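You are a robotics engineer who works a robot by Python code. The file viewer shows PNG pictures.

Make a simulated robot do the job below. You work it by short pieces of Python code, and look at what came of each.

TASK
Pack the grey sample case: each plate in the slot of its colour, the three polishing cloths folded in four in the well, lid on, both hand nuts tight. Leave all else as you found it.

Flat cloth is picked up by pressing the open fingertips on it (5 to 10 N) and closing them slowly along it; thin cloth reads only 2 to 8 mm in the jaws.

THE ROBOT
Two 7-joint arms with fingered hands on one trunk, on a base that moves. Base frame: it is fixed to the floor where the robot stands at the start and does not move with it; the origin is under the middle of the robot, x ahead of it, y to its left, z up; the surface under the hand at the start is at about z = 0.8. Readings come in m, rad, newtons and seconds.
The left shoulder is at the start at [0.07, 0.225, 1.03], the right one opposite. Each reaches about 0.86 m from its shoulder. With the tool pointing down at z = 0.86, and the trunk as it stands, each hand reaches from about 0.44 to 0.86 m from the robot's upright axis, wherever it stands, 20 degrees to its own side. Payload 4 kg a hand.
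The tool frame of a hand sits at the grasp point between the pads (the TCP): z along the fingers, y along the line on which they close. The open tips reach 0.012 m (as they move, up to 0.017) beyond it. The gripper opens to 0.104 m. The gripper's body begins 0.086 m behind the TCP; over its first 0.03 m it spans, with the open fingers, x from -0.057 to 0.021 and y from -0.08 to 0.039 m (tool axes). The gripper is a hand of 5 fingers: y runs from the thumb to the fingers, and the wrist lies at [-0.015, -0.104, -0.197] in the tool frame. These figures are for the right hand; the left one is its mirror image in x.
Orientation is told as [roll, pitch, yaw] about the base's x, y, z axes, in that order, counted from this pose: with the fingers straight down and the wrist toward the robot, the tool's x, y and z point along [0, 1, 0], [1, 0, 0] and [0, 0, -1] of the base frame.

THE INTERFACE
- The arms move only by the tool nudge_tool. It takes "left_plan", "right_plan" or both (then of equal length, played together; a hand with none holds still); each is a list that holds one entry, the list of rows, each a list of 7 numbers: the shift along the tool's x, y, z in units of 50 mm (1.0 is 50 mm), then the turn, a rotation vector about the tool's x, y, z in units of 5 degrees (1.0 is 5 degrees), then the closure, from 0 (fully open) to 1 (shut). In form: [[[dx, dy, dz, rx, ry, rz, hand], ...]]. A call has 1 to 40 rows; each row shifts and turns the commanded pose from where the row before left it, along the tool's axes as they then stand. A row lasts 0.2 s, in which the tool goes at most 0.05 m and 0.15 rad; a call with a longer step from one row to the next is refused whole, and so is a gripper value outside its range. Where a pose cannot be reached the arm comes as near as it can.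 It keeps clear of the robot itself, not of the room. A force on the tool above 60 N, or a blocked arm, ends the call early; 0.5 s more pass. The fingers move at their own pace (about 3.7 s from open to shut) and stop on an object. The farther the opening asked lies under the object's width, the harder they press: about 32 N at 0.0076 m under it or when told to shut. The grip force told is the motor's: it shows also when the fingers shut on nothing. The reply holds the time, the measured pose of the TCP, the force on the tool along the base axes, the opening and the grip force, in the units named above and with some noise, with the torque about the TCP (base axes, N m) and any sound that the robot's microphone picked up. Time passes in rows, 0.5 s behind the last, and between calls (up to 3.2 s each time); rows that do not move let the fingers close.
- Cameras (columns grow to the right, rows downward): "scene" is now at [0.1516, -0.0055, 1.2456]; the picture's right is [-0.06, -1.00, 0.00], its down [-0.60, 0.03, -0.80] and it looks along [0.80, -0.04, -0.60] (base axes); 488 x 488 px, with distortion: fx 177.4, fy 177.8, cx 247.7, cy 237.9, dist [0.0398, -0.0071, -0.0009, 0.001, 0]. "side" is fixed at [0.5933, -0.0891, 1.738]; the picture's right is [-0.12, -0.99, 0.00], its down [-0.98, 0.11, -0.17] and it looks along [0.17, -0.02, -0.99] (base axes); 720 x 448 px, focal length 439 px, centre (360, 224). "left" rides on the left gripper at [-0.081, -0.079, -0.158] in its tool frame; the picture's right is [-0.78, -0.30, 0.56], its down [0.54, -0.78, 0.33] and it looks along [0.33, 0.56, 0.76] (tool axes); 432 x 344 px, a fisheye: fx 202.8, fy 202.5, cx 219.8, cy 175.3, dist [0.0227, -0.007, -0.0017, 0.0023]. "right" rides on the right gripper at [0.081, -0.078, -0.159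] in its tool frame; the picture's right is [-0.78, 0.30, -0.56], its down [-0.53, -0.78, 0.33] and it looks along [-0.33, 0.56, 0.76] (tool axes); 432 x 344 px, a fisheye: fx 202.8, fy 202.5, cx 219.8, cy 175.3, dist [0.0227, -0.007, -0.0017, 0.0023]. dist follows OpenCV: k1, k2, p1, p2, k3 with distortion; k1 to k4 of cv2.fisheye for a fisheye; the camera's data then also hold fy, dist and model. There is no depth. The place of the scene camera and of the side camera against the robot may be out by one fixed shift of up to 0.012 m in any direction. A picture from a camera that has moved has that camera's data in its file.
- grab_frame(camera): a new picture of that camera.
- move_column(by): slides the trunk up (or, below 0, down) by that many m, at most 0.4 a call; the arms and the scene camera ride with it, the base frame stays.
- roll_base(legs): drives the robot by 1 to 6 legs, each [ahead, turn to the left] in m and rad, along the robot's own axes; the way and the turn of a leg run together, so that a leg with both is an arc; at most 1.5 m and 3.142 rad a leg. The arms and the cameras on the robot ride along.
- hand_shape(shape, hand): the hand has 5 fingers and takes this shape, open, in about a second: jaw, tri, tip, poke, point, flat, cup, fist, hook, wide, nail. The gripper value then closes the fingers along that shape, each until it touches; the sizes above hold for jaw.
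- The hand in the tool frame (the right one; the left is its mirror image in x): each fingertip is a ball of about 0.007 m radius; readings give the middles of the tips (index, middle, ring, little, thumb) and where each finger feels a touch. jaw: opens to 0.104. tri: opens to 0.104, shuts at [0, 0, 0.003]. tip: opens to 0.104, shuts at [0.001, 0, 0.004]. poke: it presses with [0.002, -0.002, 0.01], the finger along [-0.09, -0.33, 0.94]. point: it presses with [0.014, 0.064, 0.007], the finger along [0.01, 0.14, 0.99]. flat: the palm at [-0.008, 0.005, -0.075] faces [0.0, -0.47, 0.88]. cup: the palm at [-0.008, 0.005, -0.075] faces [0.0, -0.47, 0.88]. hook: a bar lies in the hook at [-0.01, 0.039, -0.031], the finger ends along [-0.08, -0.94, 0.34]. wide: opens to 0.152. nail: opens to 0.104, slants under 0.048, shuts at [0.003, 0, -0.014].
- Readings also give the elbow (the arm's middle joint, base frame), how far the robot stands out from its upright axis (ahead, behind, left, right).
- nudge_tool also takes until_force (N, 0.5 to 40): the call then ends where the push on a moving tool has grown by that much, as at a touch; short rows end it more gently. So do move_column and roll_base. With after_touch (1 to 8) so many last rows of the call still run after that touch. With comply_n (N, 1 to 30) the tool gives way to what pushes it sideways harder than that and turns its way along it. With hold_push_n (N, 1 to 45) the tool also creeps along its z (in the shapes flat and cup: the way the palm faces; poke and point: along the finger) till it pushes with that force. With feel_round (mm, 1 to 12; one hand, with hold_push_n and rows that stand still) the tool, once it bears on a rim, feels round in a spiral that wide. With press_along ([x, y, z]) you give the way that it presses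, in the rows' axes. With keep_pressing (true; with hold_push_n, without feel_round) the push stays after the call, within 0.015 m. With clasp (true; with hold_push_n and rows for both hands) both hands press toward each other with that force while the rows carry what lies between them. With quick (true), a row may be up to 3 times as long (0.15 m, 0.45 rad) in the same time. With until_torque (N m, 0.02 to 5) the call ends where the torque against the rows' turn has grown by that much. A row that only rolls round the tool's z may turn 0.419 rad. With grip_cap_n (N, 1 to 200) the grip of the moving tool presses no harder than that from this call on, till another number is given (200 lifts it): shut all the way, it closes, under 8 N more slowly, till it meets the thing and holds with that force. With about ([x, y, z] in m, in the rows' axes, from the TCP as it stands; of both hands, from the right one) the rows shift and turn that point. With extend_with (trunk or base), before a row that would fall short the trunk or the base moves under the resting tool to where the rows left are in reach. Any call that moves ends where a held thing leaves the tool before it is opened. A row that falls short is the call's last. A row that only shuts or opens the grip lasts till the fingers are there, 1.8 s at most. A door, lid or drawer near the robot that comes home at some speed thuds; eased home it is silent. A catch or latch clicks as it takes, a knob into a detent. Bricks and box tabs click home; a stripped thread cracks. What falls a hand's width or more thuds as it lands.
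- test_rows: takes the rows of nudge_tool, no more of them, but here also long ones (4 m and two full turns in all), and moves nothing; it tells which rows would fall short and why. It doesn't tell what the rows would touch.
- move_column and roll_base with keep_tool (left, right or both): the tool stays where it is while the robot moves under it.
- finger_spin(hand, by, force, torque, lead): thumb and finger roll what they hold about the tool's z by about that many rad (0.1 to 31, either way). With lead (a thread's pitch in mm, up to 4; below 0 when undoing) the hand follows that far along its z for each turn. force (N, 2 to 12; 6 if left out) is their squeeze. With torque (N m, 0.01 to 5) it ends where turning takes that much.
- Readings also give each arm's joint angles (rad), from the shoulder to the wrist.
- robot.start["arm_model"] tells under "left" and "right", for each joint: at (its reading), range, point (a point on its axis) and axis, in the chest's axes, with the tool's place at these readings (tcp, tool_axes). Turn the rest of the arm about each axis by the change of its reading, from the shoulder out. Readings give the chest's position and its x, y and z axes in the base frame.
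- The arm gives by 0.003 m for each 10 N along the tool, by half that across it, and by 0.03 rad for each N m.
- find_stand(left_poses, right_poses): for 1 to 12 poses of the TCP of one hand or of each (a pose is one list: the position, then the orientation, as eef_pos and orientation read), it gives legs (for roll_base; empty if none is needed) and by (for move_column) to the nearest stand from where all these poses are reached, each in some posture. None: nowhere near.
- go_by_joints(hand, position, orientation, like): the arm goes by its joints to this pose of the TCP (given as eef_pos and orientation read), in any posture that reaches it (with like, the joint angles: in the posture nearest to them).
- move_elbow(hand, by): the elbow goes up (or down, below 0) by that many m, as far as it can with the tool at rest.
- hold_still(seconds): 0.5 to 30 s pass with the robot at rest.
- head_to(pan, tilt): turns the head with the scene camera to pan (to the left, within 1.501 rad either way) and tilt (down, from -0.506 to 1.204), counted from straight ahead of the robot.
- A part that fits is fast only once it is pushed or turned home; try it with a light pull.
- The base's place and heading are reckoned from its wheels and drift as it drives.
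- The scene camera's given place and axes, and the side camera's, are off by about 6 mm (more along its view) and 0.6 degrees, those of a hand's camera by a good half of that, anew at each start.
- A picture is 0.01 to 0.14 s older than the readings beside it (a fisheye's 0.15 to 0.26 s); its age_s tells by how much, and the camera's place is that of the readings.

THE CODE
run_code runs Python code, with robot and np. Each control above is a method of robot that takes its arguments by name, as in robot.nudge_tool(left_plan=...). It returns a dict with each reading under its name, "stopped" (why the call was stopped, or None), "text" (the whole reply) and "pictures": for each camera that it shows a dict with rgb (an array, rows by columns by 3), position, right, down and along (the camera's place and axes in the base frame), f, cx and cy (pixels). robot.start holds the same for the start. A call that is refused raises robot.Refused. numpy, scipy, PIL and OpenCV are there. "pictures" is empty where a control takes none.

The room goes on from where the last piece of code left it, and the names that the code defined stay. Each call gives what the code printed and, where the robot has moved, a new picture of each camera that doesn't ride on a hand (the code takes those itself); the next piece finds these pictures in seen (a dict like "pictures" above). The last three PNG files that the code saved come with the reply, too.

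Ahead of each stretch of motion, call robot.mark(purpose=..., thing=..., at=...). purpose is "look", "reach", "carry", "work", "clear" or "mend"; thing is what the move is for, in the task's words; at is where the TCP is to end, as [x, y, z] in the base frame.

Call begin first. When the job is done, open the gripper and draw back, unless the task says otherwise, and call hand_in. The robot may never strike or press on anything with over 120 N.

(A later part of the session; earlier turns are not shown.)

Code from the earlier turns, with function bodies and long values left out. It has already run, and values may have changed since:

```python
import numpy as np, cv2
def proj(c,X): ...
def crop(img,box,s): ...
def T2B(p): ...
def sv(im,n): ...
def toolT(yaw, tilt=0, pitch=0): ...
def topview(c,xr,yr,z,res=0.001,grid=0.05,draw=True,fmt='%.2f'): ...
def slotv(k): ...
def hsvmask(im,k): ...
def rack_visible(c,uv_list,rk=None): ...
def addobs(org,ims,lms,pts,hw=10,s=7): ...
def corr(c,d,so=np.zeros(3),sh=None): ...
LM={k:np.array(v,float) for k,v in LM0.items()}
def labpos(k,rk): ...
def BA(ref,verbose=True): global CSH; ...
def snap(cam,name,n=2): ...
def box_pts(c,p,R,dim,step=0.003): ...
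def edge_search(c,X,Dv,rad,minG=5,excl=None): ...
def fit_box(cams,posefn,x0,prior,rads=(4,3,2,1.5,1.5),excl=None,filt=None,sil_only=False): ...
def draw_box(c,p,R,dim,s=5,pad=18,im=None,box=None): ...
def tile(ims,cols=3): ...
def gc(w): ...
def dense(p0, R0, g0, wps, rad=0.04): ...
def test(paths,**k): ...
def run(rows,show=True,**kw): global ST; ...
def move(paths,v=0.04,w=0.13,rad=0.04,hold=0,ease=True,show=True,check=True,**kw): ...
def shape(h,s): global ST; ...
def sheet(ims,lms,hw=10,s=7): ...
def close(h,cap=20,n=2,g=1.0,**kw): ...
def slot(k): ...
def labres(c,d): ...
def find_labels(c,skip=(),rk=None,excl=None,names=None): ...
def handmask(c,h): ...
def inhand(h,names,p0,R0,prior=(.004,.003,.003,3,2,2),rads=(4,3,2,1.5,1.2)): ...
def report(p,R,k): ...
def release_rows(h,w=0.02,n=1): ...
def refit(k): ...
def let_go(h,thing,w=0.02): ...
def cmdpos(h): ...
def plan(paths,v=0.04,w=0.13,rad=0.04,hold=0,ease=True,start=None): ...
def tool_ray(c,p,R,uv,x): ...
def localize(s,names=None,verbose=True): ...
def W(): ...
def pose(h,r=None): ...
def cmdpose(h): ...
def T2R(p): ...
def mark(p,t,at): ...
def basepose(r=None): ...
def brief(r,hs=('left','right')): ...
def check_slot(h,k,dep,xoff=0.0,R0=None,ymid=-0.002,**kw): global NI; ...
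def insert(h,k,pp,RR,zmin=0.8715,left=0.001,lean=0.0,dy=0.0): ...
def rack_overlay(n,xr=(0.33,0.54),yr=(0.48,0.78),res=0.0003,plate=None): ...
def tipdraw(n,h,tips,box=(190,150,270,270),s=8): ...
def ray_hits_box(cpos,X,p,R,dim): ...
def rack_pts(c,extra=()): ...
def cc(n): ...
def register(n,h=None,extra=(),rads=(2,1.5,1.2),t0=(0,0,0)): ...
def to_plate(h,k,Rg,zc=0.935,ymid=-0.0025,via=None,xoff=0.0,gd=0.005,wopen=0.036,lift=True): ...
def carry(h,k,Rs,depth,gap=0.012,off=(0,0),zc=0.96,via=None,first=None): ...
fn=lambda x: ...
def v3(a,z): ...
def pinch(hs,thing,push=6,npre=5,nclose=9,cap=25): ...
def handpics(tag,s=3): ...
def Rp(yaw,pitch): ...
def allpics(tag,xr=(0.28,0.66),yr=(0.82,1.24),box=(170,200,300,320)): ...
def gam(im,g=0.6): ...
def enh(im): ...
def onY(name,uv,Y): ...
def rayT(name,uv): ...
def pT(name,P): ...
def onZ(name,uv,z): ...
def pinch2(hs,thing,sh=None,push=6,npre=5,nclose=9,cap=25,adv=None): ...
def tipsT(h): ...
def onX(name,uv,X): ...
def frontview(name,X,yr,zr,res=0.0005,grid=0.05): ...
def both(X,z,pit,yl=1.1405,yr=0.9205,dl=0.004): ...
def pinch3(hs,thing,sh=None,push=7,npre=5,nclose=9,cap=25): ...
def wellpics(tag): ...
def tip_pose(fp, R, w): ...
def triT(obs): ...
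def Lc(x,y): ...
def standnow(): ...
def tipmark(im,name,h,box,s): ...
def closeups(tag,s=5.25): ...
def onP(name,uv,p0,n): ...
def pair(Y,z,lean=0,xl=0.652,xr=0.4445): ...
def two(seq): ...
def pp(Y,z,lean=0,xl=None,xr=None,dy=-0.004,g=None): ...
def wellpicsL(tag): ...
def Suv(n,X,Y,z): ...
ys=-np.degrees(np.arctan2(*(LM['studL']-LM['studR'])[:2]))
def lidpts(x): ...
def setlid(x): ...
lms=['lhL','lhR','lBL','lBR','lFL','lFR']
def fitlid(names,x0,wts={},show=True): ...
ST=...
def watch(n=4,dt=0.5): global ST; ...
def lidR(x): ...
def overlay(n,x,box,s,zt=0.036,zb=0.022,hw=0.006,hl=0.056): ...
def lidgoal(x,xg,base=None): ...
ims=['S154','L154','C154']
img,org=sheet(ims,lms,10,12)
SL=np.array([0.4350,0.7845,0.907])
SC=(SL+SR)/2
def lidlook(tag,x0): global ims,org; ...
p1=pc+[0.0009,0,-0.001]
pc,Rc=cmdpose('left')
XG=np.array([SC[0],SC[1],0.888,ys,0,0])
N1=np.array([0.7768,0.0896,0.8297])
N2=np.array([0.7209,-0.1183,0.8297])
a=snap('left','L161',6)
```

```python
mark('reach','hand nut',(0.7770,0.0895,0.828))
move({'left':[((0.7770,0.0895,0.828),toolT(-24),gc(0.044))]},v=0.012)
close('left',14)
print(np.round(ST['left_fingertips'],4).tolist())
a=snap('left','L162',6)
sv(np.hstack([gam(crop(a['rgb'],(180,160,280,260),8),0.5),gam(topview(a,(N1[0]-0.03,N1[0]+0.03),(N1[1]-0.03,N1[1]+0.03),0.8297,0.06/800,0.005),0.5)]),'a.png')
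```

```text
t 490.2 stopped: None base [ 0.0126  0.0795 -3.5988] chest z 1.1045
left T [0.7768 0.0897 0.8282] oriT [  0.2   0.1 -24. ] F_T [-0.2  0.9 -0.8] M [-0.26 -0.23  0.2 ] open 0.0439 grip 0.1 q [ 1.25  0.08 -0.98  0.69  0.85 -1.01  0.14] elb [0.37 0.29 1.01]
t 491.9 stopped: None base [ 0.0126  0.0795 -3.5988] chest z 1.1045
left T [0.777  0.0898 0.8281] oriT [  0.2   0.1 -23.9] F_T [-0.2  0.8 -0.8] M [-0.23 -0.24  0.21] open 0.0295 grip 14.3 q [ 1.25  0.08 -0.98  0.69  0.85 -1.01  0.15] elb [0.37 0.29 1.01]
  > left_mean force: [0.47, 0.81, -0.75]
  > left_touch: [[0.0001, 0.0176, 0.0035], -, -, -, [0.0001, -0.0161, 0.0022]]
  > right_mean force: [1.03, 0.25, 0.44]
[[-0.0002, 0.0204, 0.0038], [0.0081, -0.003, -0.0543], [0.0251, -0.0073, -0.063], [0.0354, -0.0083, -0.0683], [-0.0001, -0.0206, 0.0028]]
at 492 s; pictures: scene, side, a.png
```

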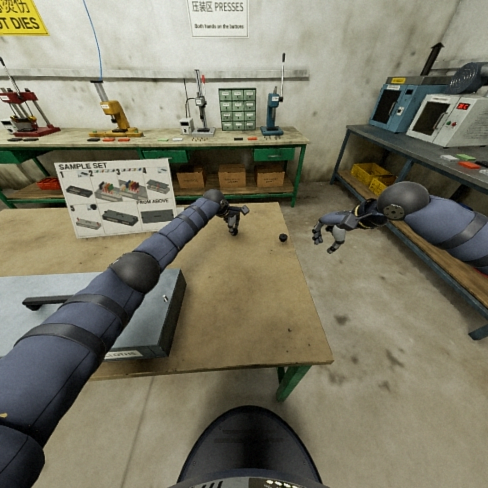

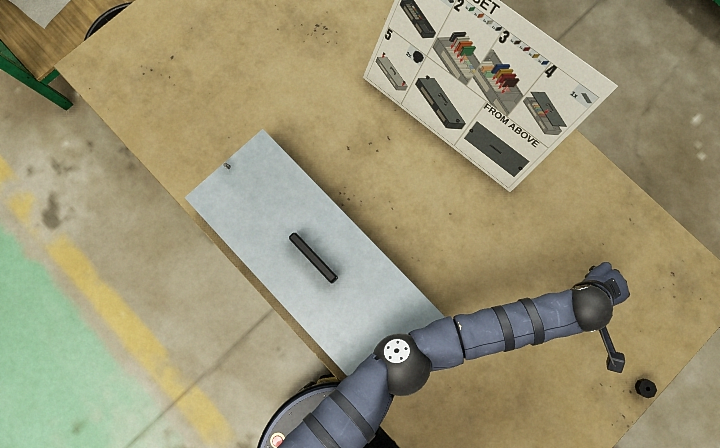

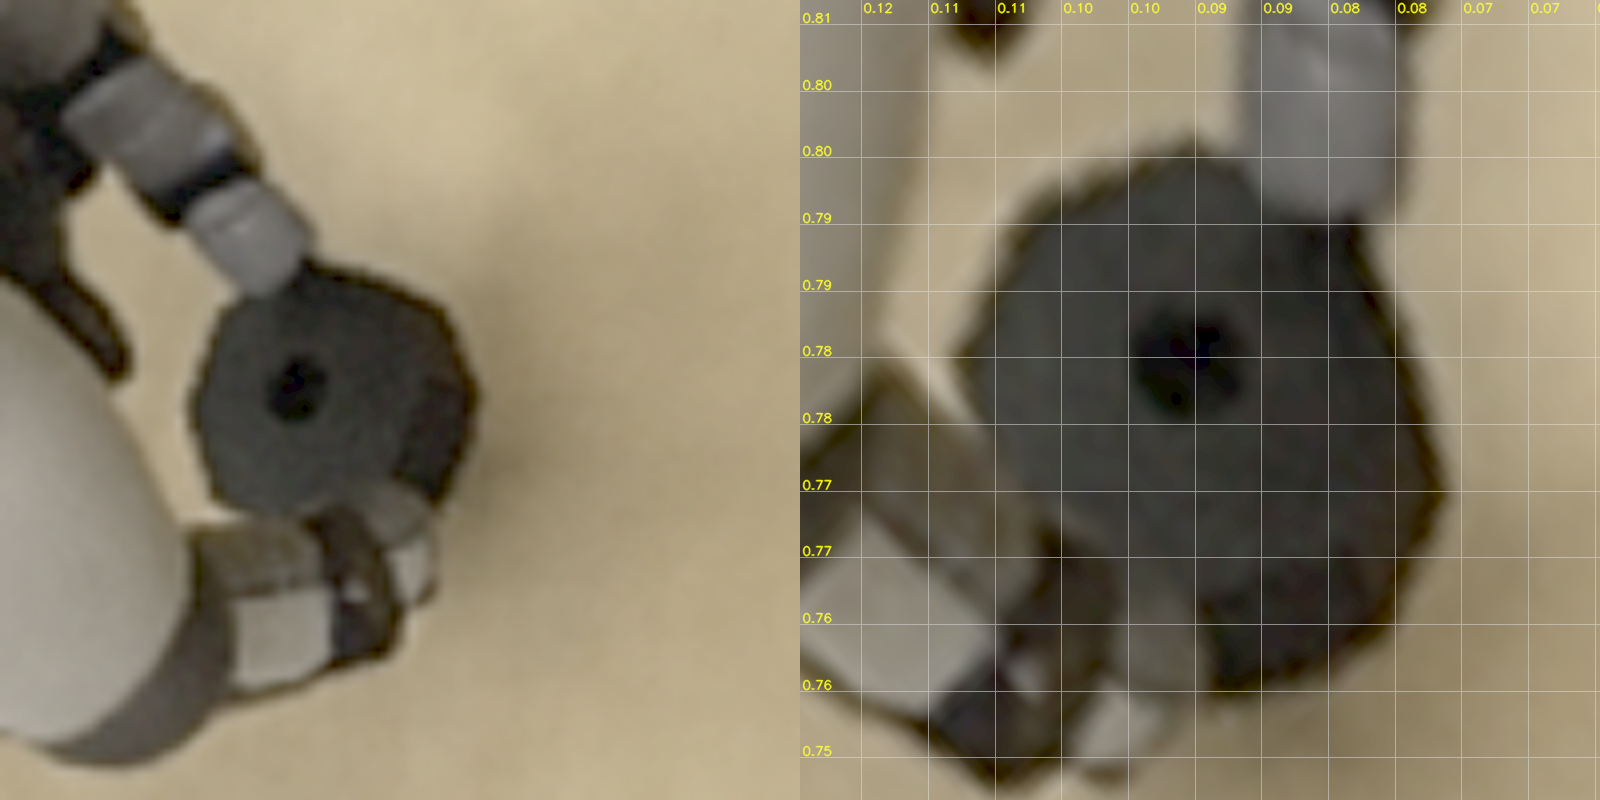

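```python
b=snap('right','R162',8); snap('scene','C162',8)
def zoomat(n,p,hw,s,g=0.5):
    uv=proj(cc(n),T2B(np.array(p)))[0]; x0,y0=int(round(uv[0]))-hw,int(round(uv[1]))-hw
    pad=np.pad(cc(n)['rgb'],((100,100),(100,100),(0,0)))
    return gam(crop(pad,(x0+100,y0+100,x0+100+2*hw,y0+100+2*hw),s),g).copy(),(x0,y0)
t1,o1=zoomat('R160',N1,20,14); t2,o2=zoomat('R162',N1,20,14); t3,o3=zoomat('R161',N1,20,14)
sv(np.hstack([t1,t3,t2]),'a.png'); print(o1,o2,o3)
```

```text
(158, 37) (157, 37) (158, 37)
at 492 s; pictures: a.png
```

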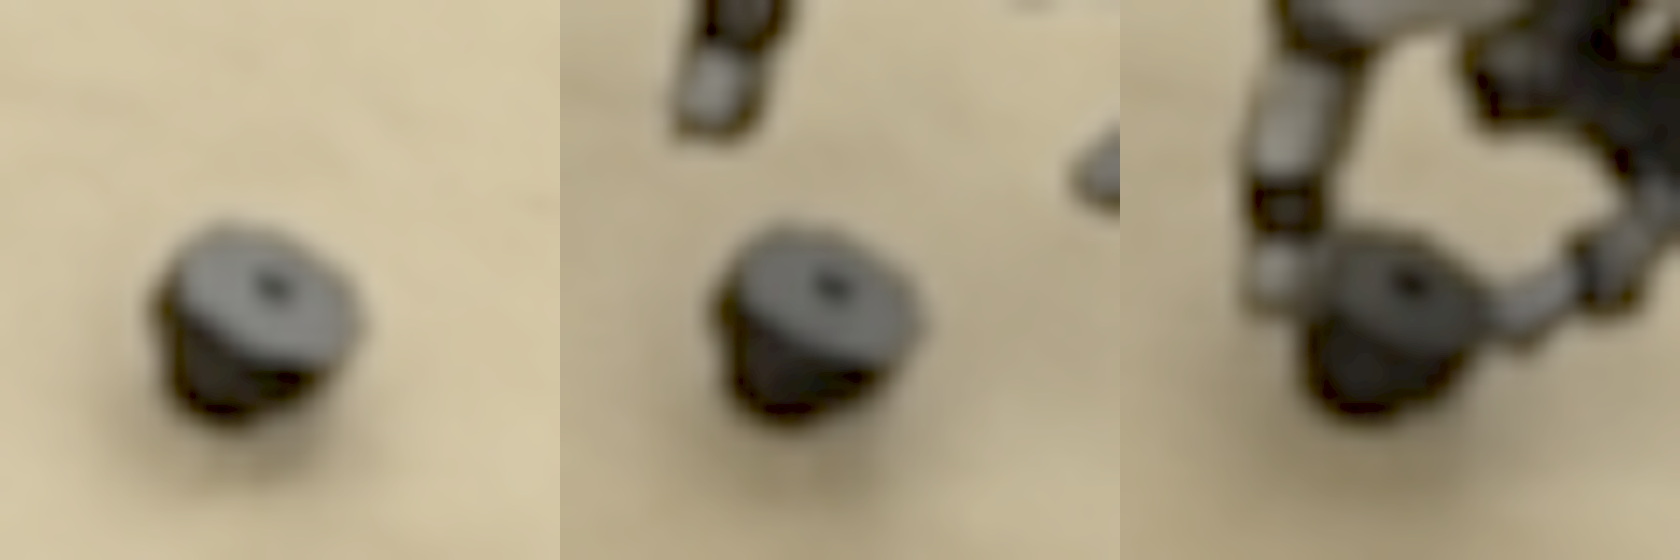

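```python
uvL=Suv('L162',0.7795,0.0905,0.8297); uvR=np.array(o2)+np.array([291,286])/14-0.5; uvS=Suv('S160',0.7770,0.0896,0.8297)
print(triT([('L162',uvL),('S160',uvS)])); print(triT([('L162',uvL),('R162',uvR)])); print(triT([('S160',uvS),('R162',uvR)])); print(triT([('L162',uvL),('S160',uvS),('R162',uvR)]))
print(triT([('L162',uvL),('L161',Suv('L161',0.7768,0.0893,0.8297))]))
def mk(n,pts,p,hw,s):
    t,o=zoomat(n,p,hw,s)
    for q in pts:
        uv=(proj(cc(n),T2B(np.array(q)))[0]+0.5-o)*s; cv2.circle(t,(int(uv[0]),int(uv[1])),3,(255,0,0),-1)
    return t
tp=tipsT('left')[[0,4]]
ax=[(N1[0],N1[1],z) for z in (0.802,0.8297)]
sv(np.hstack([mk('L162',list(tp)+ax,N1,40,8),mk('R162',list(tp)+ax,N1,20,16),mk('C162',list(tp)+ax,N1,16,20)]),'a.png')
```

```text
(array([0.7769, 0.09  , 0.8322]), [0.0008, 0.0008])
(array([0.7791, 0.0912, 0.829 ]), [0.0009, 0.0009])
(array([0.7765, 0.0901, 0.8306]), [0.0003, 0.0003])
(array([0.7771, 0.0901, 0.8309]), [0.0013, 0.0004, 0.0009])
(array([0.7662, 0.0849, 0.8488]), [0.0003, 0.0003])
at 492 s; pictures: a.png
```

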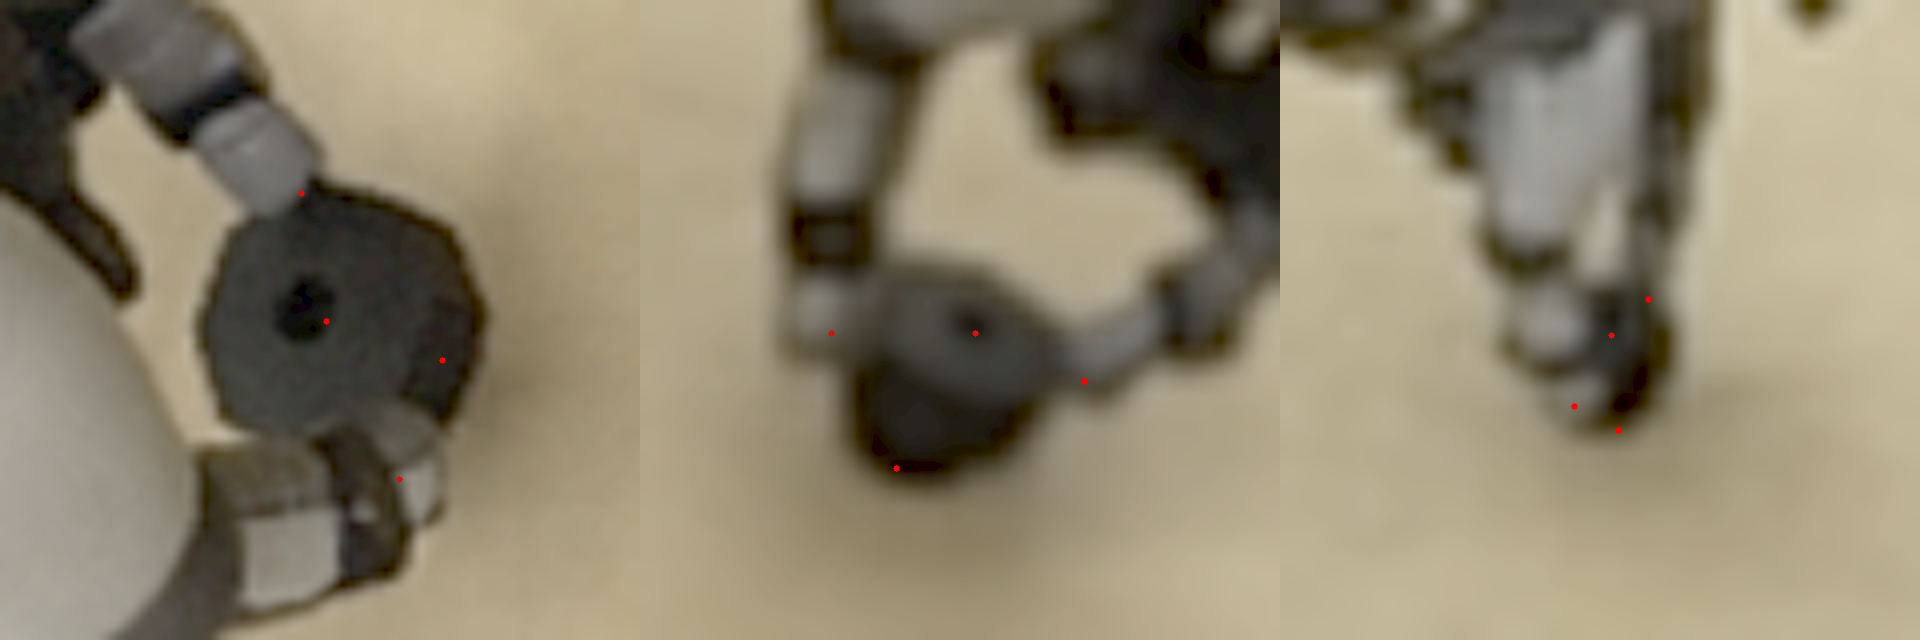

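```python
def toolray(n,h,uv,P=None):
    o,d=rayT(n,uv); p,R=P or pose(h); return R.T@(o-p),R.T@d
o,d=toolray('L162','left',uvL); s=(0.0003-o[1])/d[1]; print('nut top in tool (y=0.3mm)',o+s*d, 'at z=-3mm',o+(-0.003-o[2])/d[2]*d)
mark('carry','hand nut',(SL[0],SL[1],0.956))
shape('right','tip')
paths={'left':[((0.777,0.09,0.87),toolT(-24),None),((0.71,0.18,0.955),toolT(-14),None),((0.56,0.55,0.985),toolT(20),None),((SL[0]+0.003,SL[1]-0.005,0.98),toolT(50),None),((SL[0],SL[1],0.956),toolT(50),None)],
       'right':[((0.555,-0.183,0.94),toolT(21),gc(0.09)),((0.61,-0.16,0.935),toolT(20),gc(0.07)),((0.70,-0.125,0.91),toolT(18),gc(0.055)),((N2[0],N2[1],0.885),toolT(17.5),gc(0.055)),((N2[0],N2[1],0.865),toolT(17.5),gc(0.055))]}
move(paths,v=0.04,hold=2)
a=snap('left','L163',8); b=snap('right','R163',8); snap('side','S163',4)
sv(np.hstack([mk('L163',[SL,(SL[0],SL[1],0.888)],(SL[0],SL[1],0.94),50,8),gam(topview(b,(N2[0]-0.03,N2[0]+0.03),(N2[1]-0.03,N2[1]+0.03),0.831,0.06/800,0.005),0.5)]),'a.png')
print([l for l in ST['text'].split('\n') if 'allow' in l])
```

```text
nut top in tool (y=0.3mm) [-0.0001  0.0003 -0.0049] at z=-3mm [ 0.0009  0.0013 -0.003 ]
right tip [[0.0013, 0.0553, 0.0032], [-0.0088, -0.0035, -0.0448], [-0.0249, -0.0071, -0.0552], [-0.0379, -0.0085, -0.0626], [0.0, -0.0592, 0.0024]] 0.0999
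t 498.4 stopped: None base [ 0.0126  0.0795 -3.5988] chest z 1.1046
left T [0.4351 0.7841 0.9565] oriT [ 0.  0. 50.] F_T [-2.3  1.   2.6] M [-0.28 -0.23  0.01] open 0.0294 grip 14.2 q [ 0.91  1.87 -0.98  1.52  1.32 -1.03  0.77] elb [0.01 0.62 1.16]
right T [ 0.7208 -0.1179  0.8652] oriT [-0.1 -0.1 17.5] F_T [0.9 1.  2.5] M [-0.18 -0.05  0.14] open 0.0539 grip 0.2 q [ 1.29  0.48 -1.18  1.15  1.08 -1.07  0.26] elb [ 0.31 -0.3   1.03]
  > left_mean force: [-0.51, 2.32, 2.16]
  > left_touch: [[0.0002, 0.0173, 0.0037], -, -, -, [0.0, -0.0161, 0.0028]]
  > right_mean force: [1.77, -0.23, 2.0]
["left joints allow a turn about the tool's z of: [1.571, -1.222]", "right joints allow a turn about the tool's z of: [1.745, -0.873]"]
at 498 s; pictures: scene, side, a.png
```

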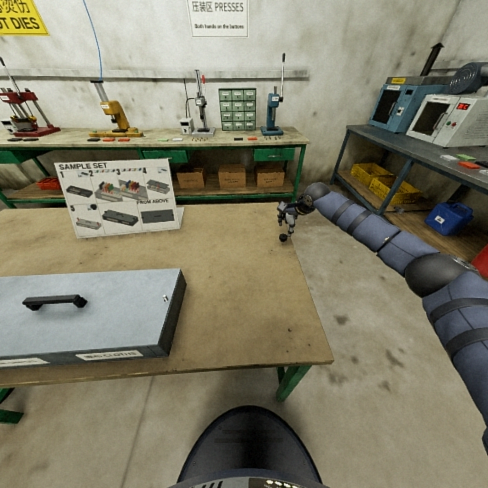

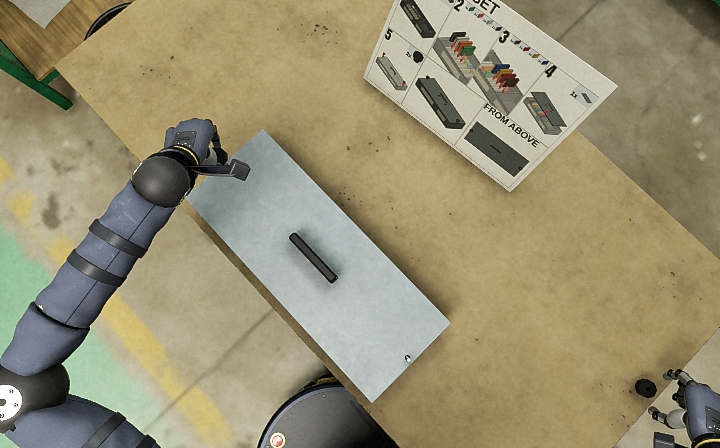

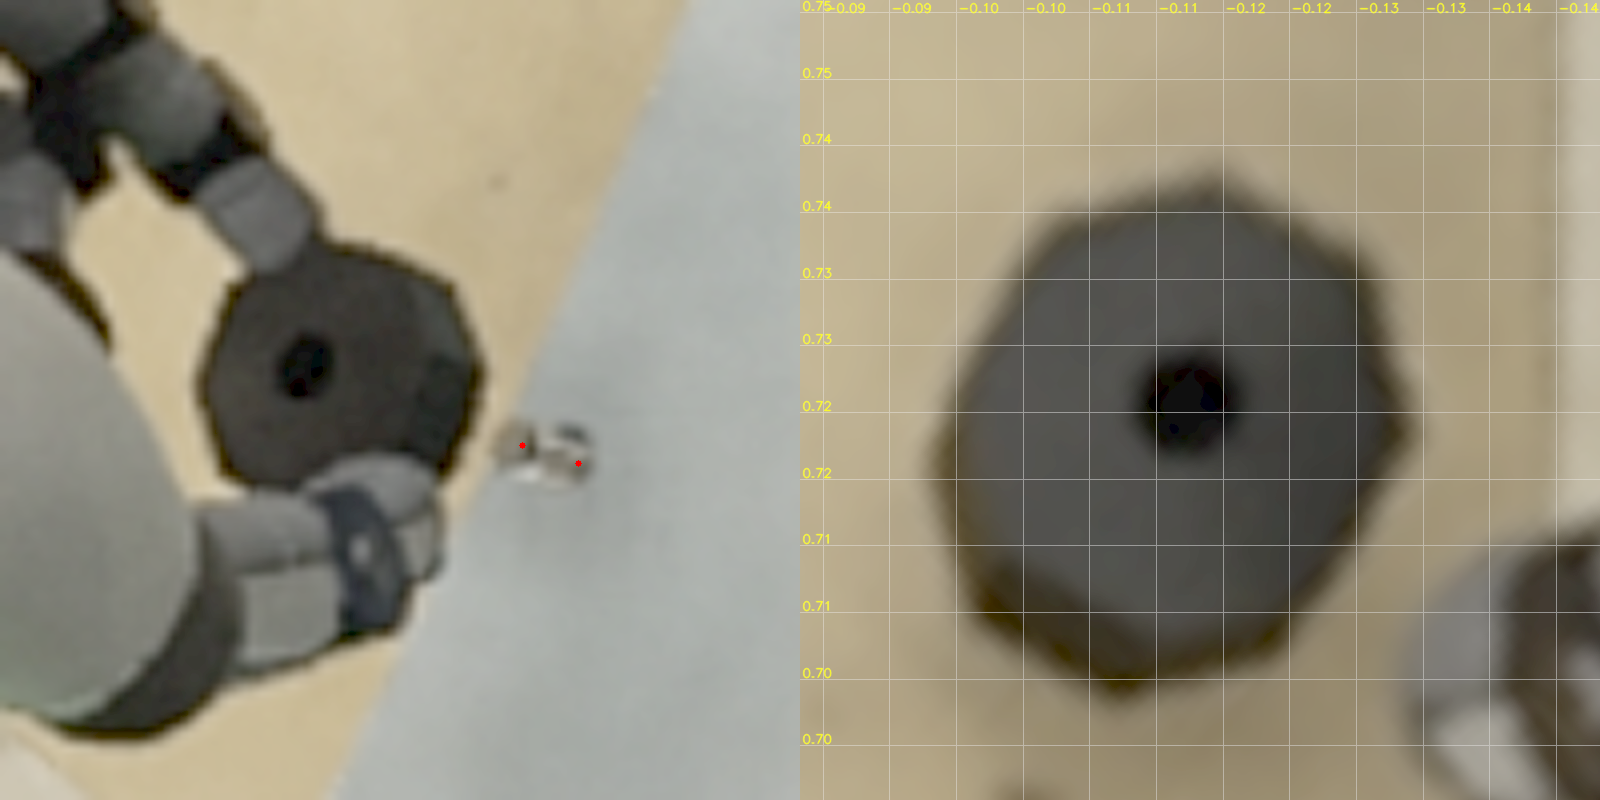

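```python
t,o_=zoomat('L163',(SL[0],SL[1],0.92),20,20,0.7)
t0,o0=zoomat('L163',(SL[0],SL[1],0.94),50,8)
uvN=np.array(o0)+np.array([304,367])/8-0.5; uvT=np.array(o0)+np.array([515,440])/8-0.5
o,d=toolray('L163','left',uvN); print('cam',o)
for z in (-0.005,-0.004,-0.003): print('nut',z,o+(z-o[2])/d[2]*d)
o,d=toolray('L163','left',uvT); zt=pose('left')[0][2]
for z in (0.907,0.908,0.909): print('stud',z,o+(zt-z-o[2])/d[2]*d)
pl=pose('left')[0]
sv(np.hstack([t,mk('S163',[(pl[0],pl[1],pl[2]+0.004),(pl[0],pl[1],pl[2]-0.024),SL],(SL[0],SL[1],0.93),20,20)]),'a.png')
```

```text
cam [-0.0821 -0.0812 -0.1589]
nut -0.005 [ 0.0008  0.0013 -0.005 ]
nut -0.004 [ 0.0013  0.0018 -0.004 ]
nut -0.003 [ 0.0018  0.0023 -0.003 ]
stud 0.907 [0.0011 0.0015 0.0495]
stud 0.908 [0.0007 0.0011 0.0485]
stud 0.909 [0.0003 0.0007 0.0475]
at 498 s; pictures: a.png
```

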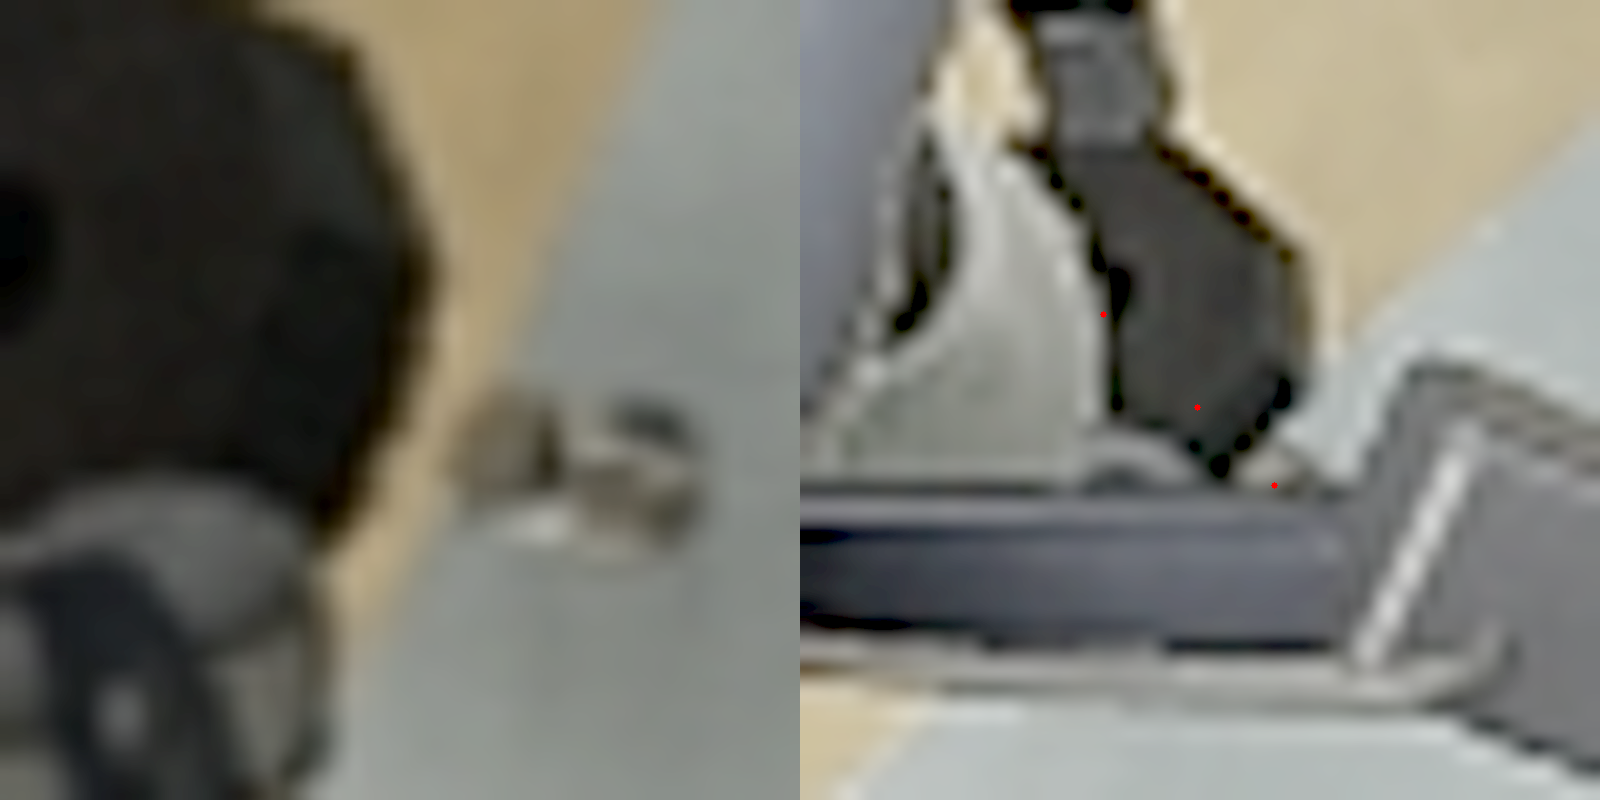

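```python
pc,Rc=cmdpose('left')
mark('carry','hand nut',(SL[0],SL[1],0.927))
move({'left':[((pc[0],pc[1],0.940),Rc,None),((pc[0],pc[1],0.914),Rc,None)]},v=0.003,until_force=5)
a=snap('left','L164',8); snap('side','S164',4)
pl=pose('left')[0]
sv(np.hstack([mk('L164',[SL,(SL[0],SL[1],0.888)],pl,50,8),mk('S164',[(pl[0],pl[1],pl[2]+0.004),SL],(SL[0],SL[1],0.93),20,20)]),'a.png')
```

```text
t 501.2 stopped: stopped in row 12 (left hand): the force on the tool changed by as much as was asked; the commanded pose now lies on the row's line, as far along as the tool got base [ 0.0126  0.0796 -3.5988] chest z 1.1046
left T [0.4351 0.784  0.9305] oriT [ 0.  0. 50.] F_T [-1.8 -1.4  0.2] M [-0.08 -0.07  0.05] open 0.0293 grip 13.5 q [ 0.9   1.86 -1.05  1.53  1.3  -0.96  0.81] elb [0.01 0.62 1.16]
  > left_touch: [[-0.0003, 0.0168, 0.0039], -, -, -, [-0.0008, -0.0167, 0.0027]]
at 501 s; pictures: scene, side, a.png
```

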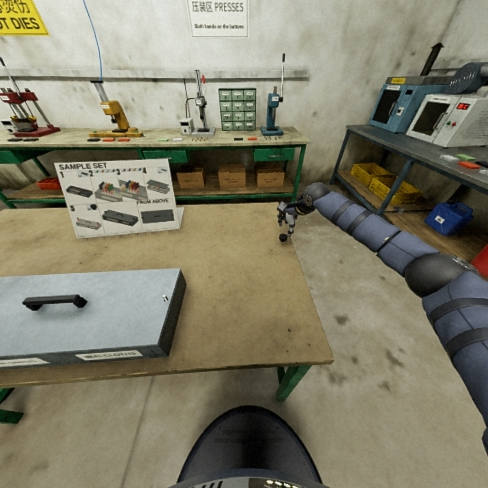

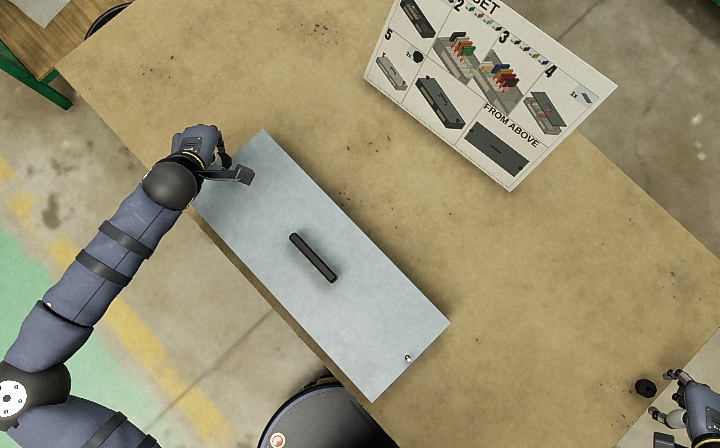

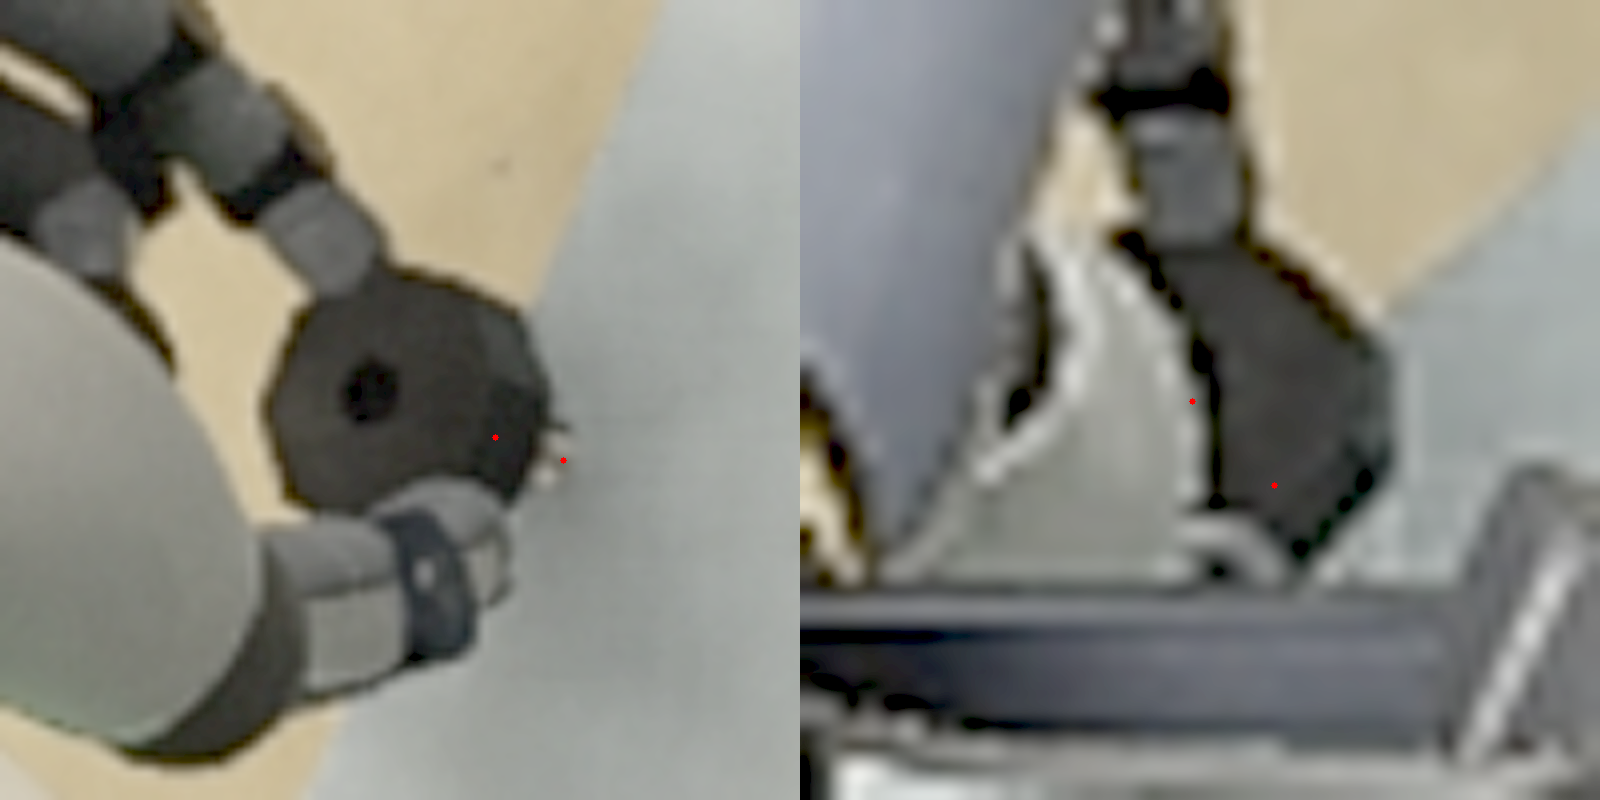

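```python
mark('work','hand nut',(SL[0],SL[1],0.929))
run({'left':[[0,0,0,0,0,0,1.0]]*3+[[0,0,0,0,0,1.0,1.0]]+[[0,0,0,0,0,2.0,1.0]]*7+[[0,0,0,0,0,1.0,1.0]]+[[0,0,0,0,0,0,1.0]]*2},hold_push_n=5)
print(ST['text'])
a=snap('left','L165',8); snap('side','S165',4)
pl=pose('left')[0]
sv(np.hstack([mk('L165',[SL,(SL[0],SL[1],0.888)],pl,50,8),mk('S165',[(pl[0],pl[1],pl[2]+0.004),SL],(SL[0],SL[1],0.93),20,20)]),'a.png')
```

```text
t 504.4 stopped: None base [ 0.0126  0.0795 -3.5988] chest z 1.1046
left T [0.4345 0.7838 0.9187] oriT [ -0.1  -0.3 -30.1] F_T [-2.  -1.1  2.4] M [0.13 0.02 0.09] open 0.0278 grip 13.7 q [ 1.2   1.58 -1.16  0.79  2.17 -1.41 -1.3 ] elb [0.09 0.63 1.11]
  > left_mean force: [-2.02, 0.44, 2.28]
  > left_touch: [[0.0003, 0.0161, 0.0035], -, -, -, [-0.0011, -0.0171, 0.003]]
  > right_mean force: [1.42, 0.59, 1.76]
clock: 504.4
left_eef_pos: [0.857, 0.1802, 0.9187]
left_orientation: [-0.002, -0.005, -1.426]
left_wrist_force: [-2.1, 0.9, 2.4]
left_mean force: [-2.02, 0.44, 2.28]
left_moment: [0.1, -0.09, 0.09]
left_opening: 0.0278
left_grasp_force: 13.7
left_shape: tip
left_fingertips: [[-0.0002, 0.0204, 0.0038], [0.0087, -0.001, -0.0589], [0.0241, -0.0046, -0.0653], [0.0372, -0.0063, -0.0702], [-0.001, -0.0218, 0.0029]]
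left_touch: [[0.0003, 0.0161, 0.0035], -, -, -, [-0.0011, -0.0171, 0.003]]
left_joint angles: [1.197, 1.581, -1.161, 0.789, 2.169, -1.407, -1.297]
left_elbow: [0.548, 0.32, 1.107]
right_eef_pos: [0.3274, -0.6039, 0.8652]
right_orientation: [-0.002, -0.002, -0.595]
right_wrist_force: [1.5, 0.5, 1.7]
right_mean force: [1.42, 0.59, 1.76]
right_moment: [-0.06, 0.1, 0.01]
right_opening: 0.0539
right_grasp_force: 0.2
right_shape: tip
right_fingertips: [[-0.0003, 0.0352, 0.0038], [-0.0082, -0.0037, -0.0467], [-0.0249, -0.0071, -0.0552], [-0.0363, -0.0075, -0.0617], [0.0007, -0.0342, 0.0034]]
right_joint angles: [1.292, 0.485, -1.18, 1.152, 1.08, -1.068, 0.258]
right_elbow: [-0.048, -0.429, 1.029]
left joints allow a turn about the tool's z of: [0.349, -2.793]
trunk travel left (down, up): [-0.6, 0.34]
robot x, y, heading: [0.0429, 0.0738, -0.964]
stands out: [0.77, 0.27, 0.85, 0.44]
chest position: [0.0428, 0.0744, 1.1046]
chest axes: [[0.5708, -0.8211, 0.0003], [0.8211, 0.5708, 0.0002], [-0.0003, 0.0001, 1.0]]
head pan, tilt: [-0.002, 0.723]
stops so far: 2
at 504 s; pictures: scene, side, a.png
```

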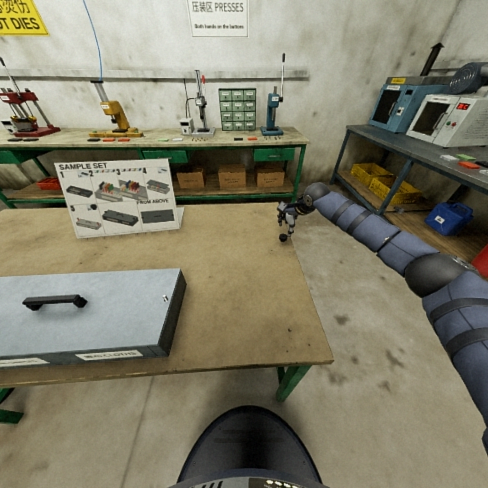

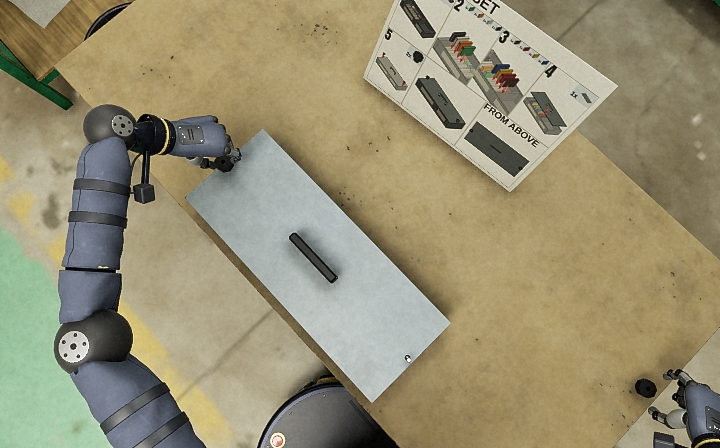

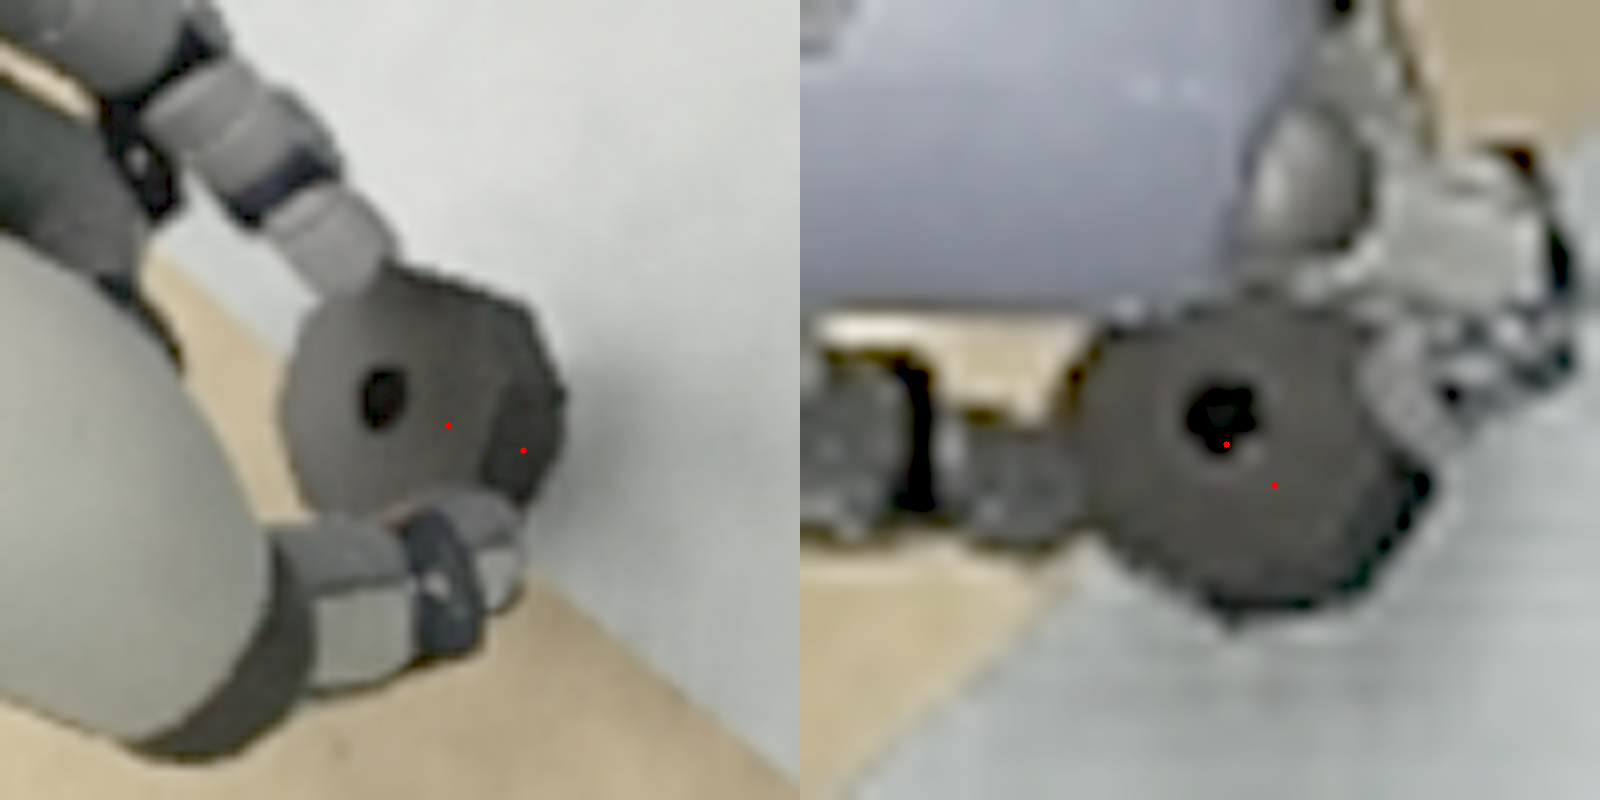

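```python
mark('work','hand nut',(SL[0],SL[1],0.915))
run({'left':[[0,0,0,0,0,0,1.0]]*5},hold_push_n=6)
snap('side','S166',6); snap('right','R166',6); snap('left','L166',6)
pl=pose('left')[0]
sv(np.hstack([mk('L166',[SL,(SL[0],SL[1],0.888)],pl,50,8),mk('S166',[(SL[0],SL[1],z) for z in (0.916,0.92,0.924,0.928)],(SL[0],SL[1],0.93),20,20)]),'a.png')
```

```text
t 505.6 stopped: None base [ 0.0126  0.0796 -3.5988] chest z 1.1046
left T [0.434  0.7831 0.9169] oriT [ -0.1  -0.2 -30.1] F_T [-3.3 -3.5  5. ] M [0.27 0.25 0.21] open 0.0276 grip 13.9 q [ 1.19  1.58 -1.17  0.79  2.18 -1.4  -1.3 ] elb [0.09 0.63 1.11]
  > left_mean force: [-3.68, 0.73, 3.69]
  > left_touch: [[0.0001, 0.0163, 0.0043], -, -, -, [-0.001, -0.0171, 0.003]]
  > right_mean force: [1.53, 0.49, 1.64]
at 506 s; pictures: scene, side, a.png
```

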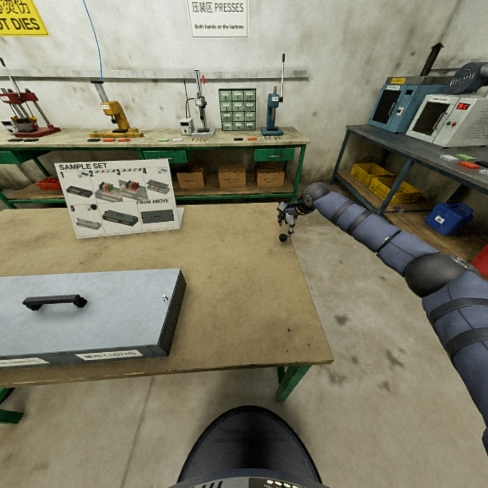

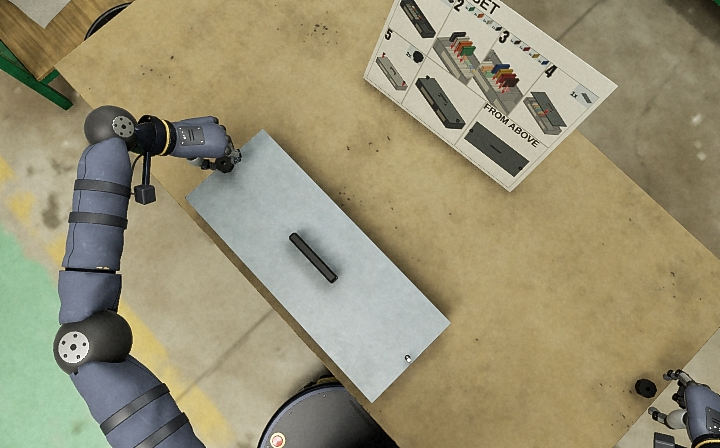

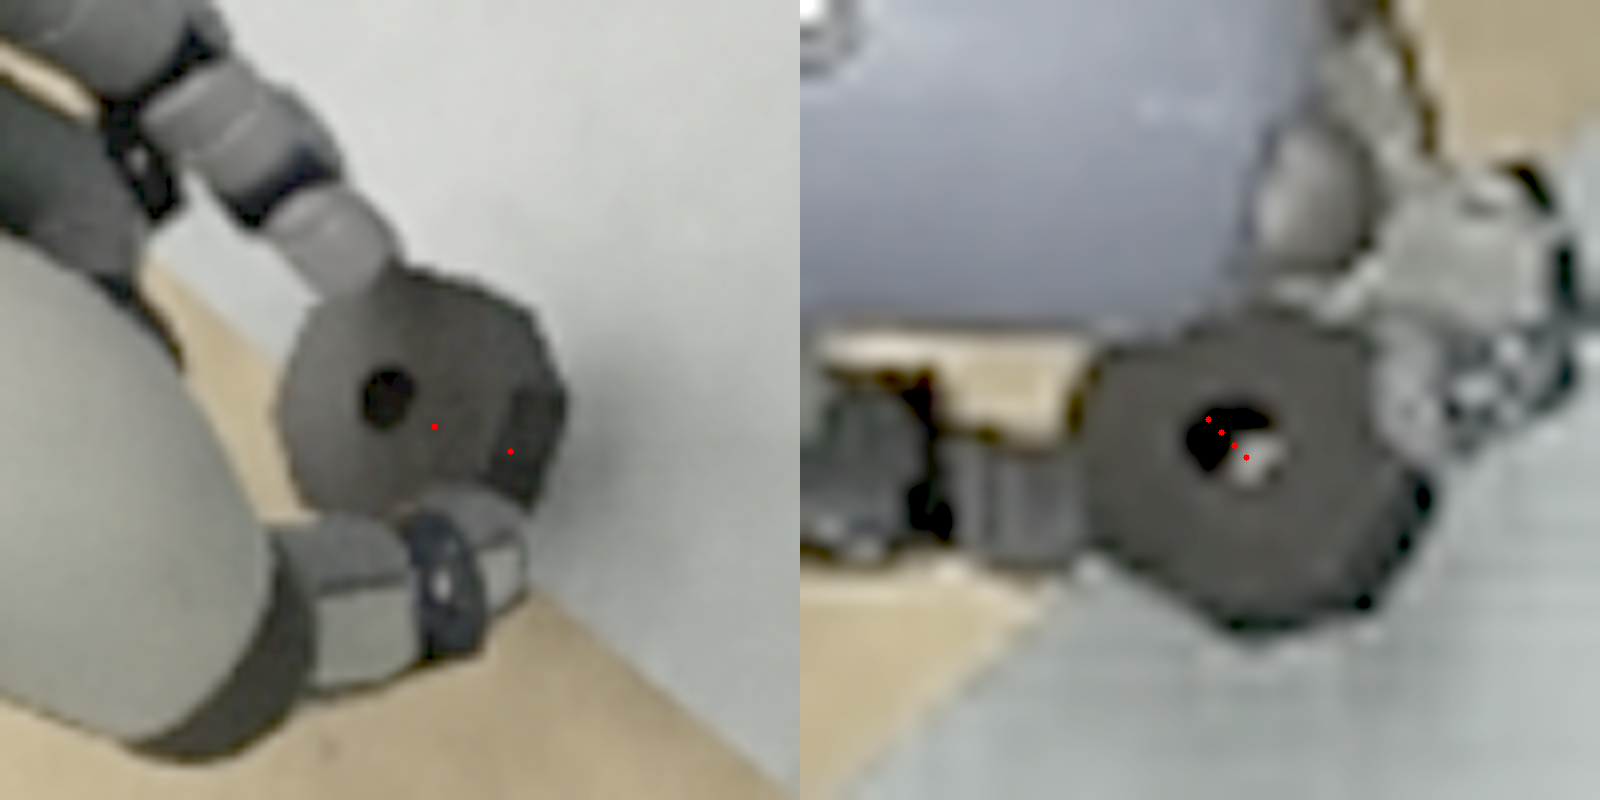

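```python
mark('work','hand nut',(SL[0],SL[1],0.913))
ST=robot.finger_spin(hand='left',by=12.0,force=8,lead=1.25)
print(ST['text']); brief(ST,('left',))
snap('side','S167',6); snap('left','L167',6)
pl=pose('left')[0]
sv(np.hstack([mk('L167',[(SL[0],SL[1],z) for z in (0.916,0.92,0.924,0.928)],pl,50,8),mk('S167',[(SL[0],SL[1],z) for z in (0.916,0.92,0.924,0.928)],(SL[0],SL[1],0.93),20,20)]),'a.png')
```

```text
clock: 545.5
left_eef_pos: [0.8578, 0.1797, 0.9126]
left_orientation: [-0.002, -0.005, -1.424]
left_wrist_force: [-0.2, -0.8, 2.2]
left_moment: [0.21, -0.1, 0.21]
left_opening: 0.0358
left_grasp_force: 0.1
left_shape: tip
left_fingertips: [[0.0004, 0.0257, 0.0041], [0.0082, -0.0026, -0.0516], [0.0247, -0.0054, -0.0584], [0.036, -0.0062, -0.0644], [-0.0014, -0.0266, 0.0027]]
left_joint angles: [1.183, 1.581, -1.171, 0.791, 2.189, -1.389, -1.306]
left_elbow: [0.549, 0.32, 1.106]
right_eef_pos: [0.3278, -0.604, 0.865]
right_orientation: [-0.002, -0.002, -0.595]
right_wrist_force: [1.3, -0.9, 1.4]
right_moment: [-0.14, 0.1, 0.06]
right_opening: 0.0539
right_grasp_force: 0.1
right_shape: tip
right_fingertips: [[-0.0003, 0.0352, 0.0038], [-0.0082, -0.0037, -0.0467], [-0.0249, -0.0071, -0.0552], [-0.0363, -0.0075, -0.0617], [0.0007, -0.0342, 0.0034]]
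right_joint angles: [1.292, 0.485, -1.18, 1.152, 1.08, -1.068, 0.258]
right_elbow: [-0.048, -0.429, 1.029]
trunk travel left (down, up): [-0.6, 0.34]
robot x, y, heading: [0.0429, 0.0738, -0.964]
stands out: [0.77, 0.27, 0.85, 0.44]
chest position: [0.0434, 0.0742, 1.1046]
chest axes: [[0.5708, -0.8211, -0.0001], [0.8211, 0.5708, -0.0002], [0.0002, 0.0, 1.0]]
head pan, tilt: [-0.002, 0.723]
stops so far: 2
fingers rolled: 11.973
strokes: 20
t 545.5 stopped: None base [ 0.0126  0.0795 -3.5988] chest z 1.1046
left T [0.4354 0.7842 0.9126] oriT [ -0.1  -0.3 -30. ] F_T [ 0.5 -0.7  2.2] M [0.21 0.1  0.21] open 0.0358 grip 0.1 q [ 1.18  1.58 -1.17  0.79  2.19 -1.39 -1.31] elb [0.09 0.63 1.11]
  > fingers rolled: 11.973
  > strokes: 20
at 546 s; pictures: scene, side, a.png
```

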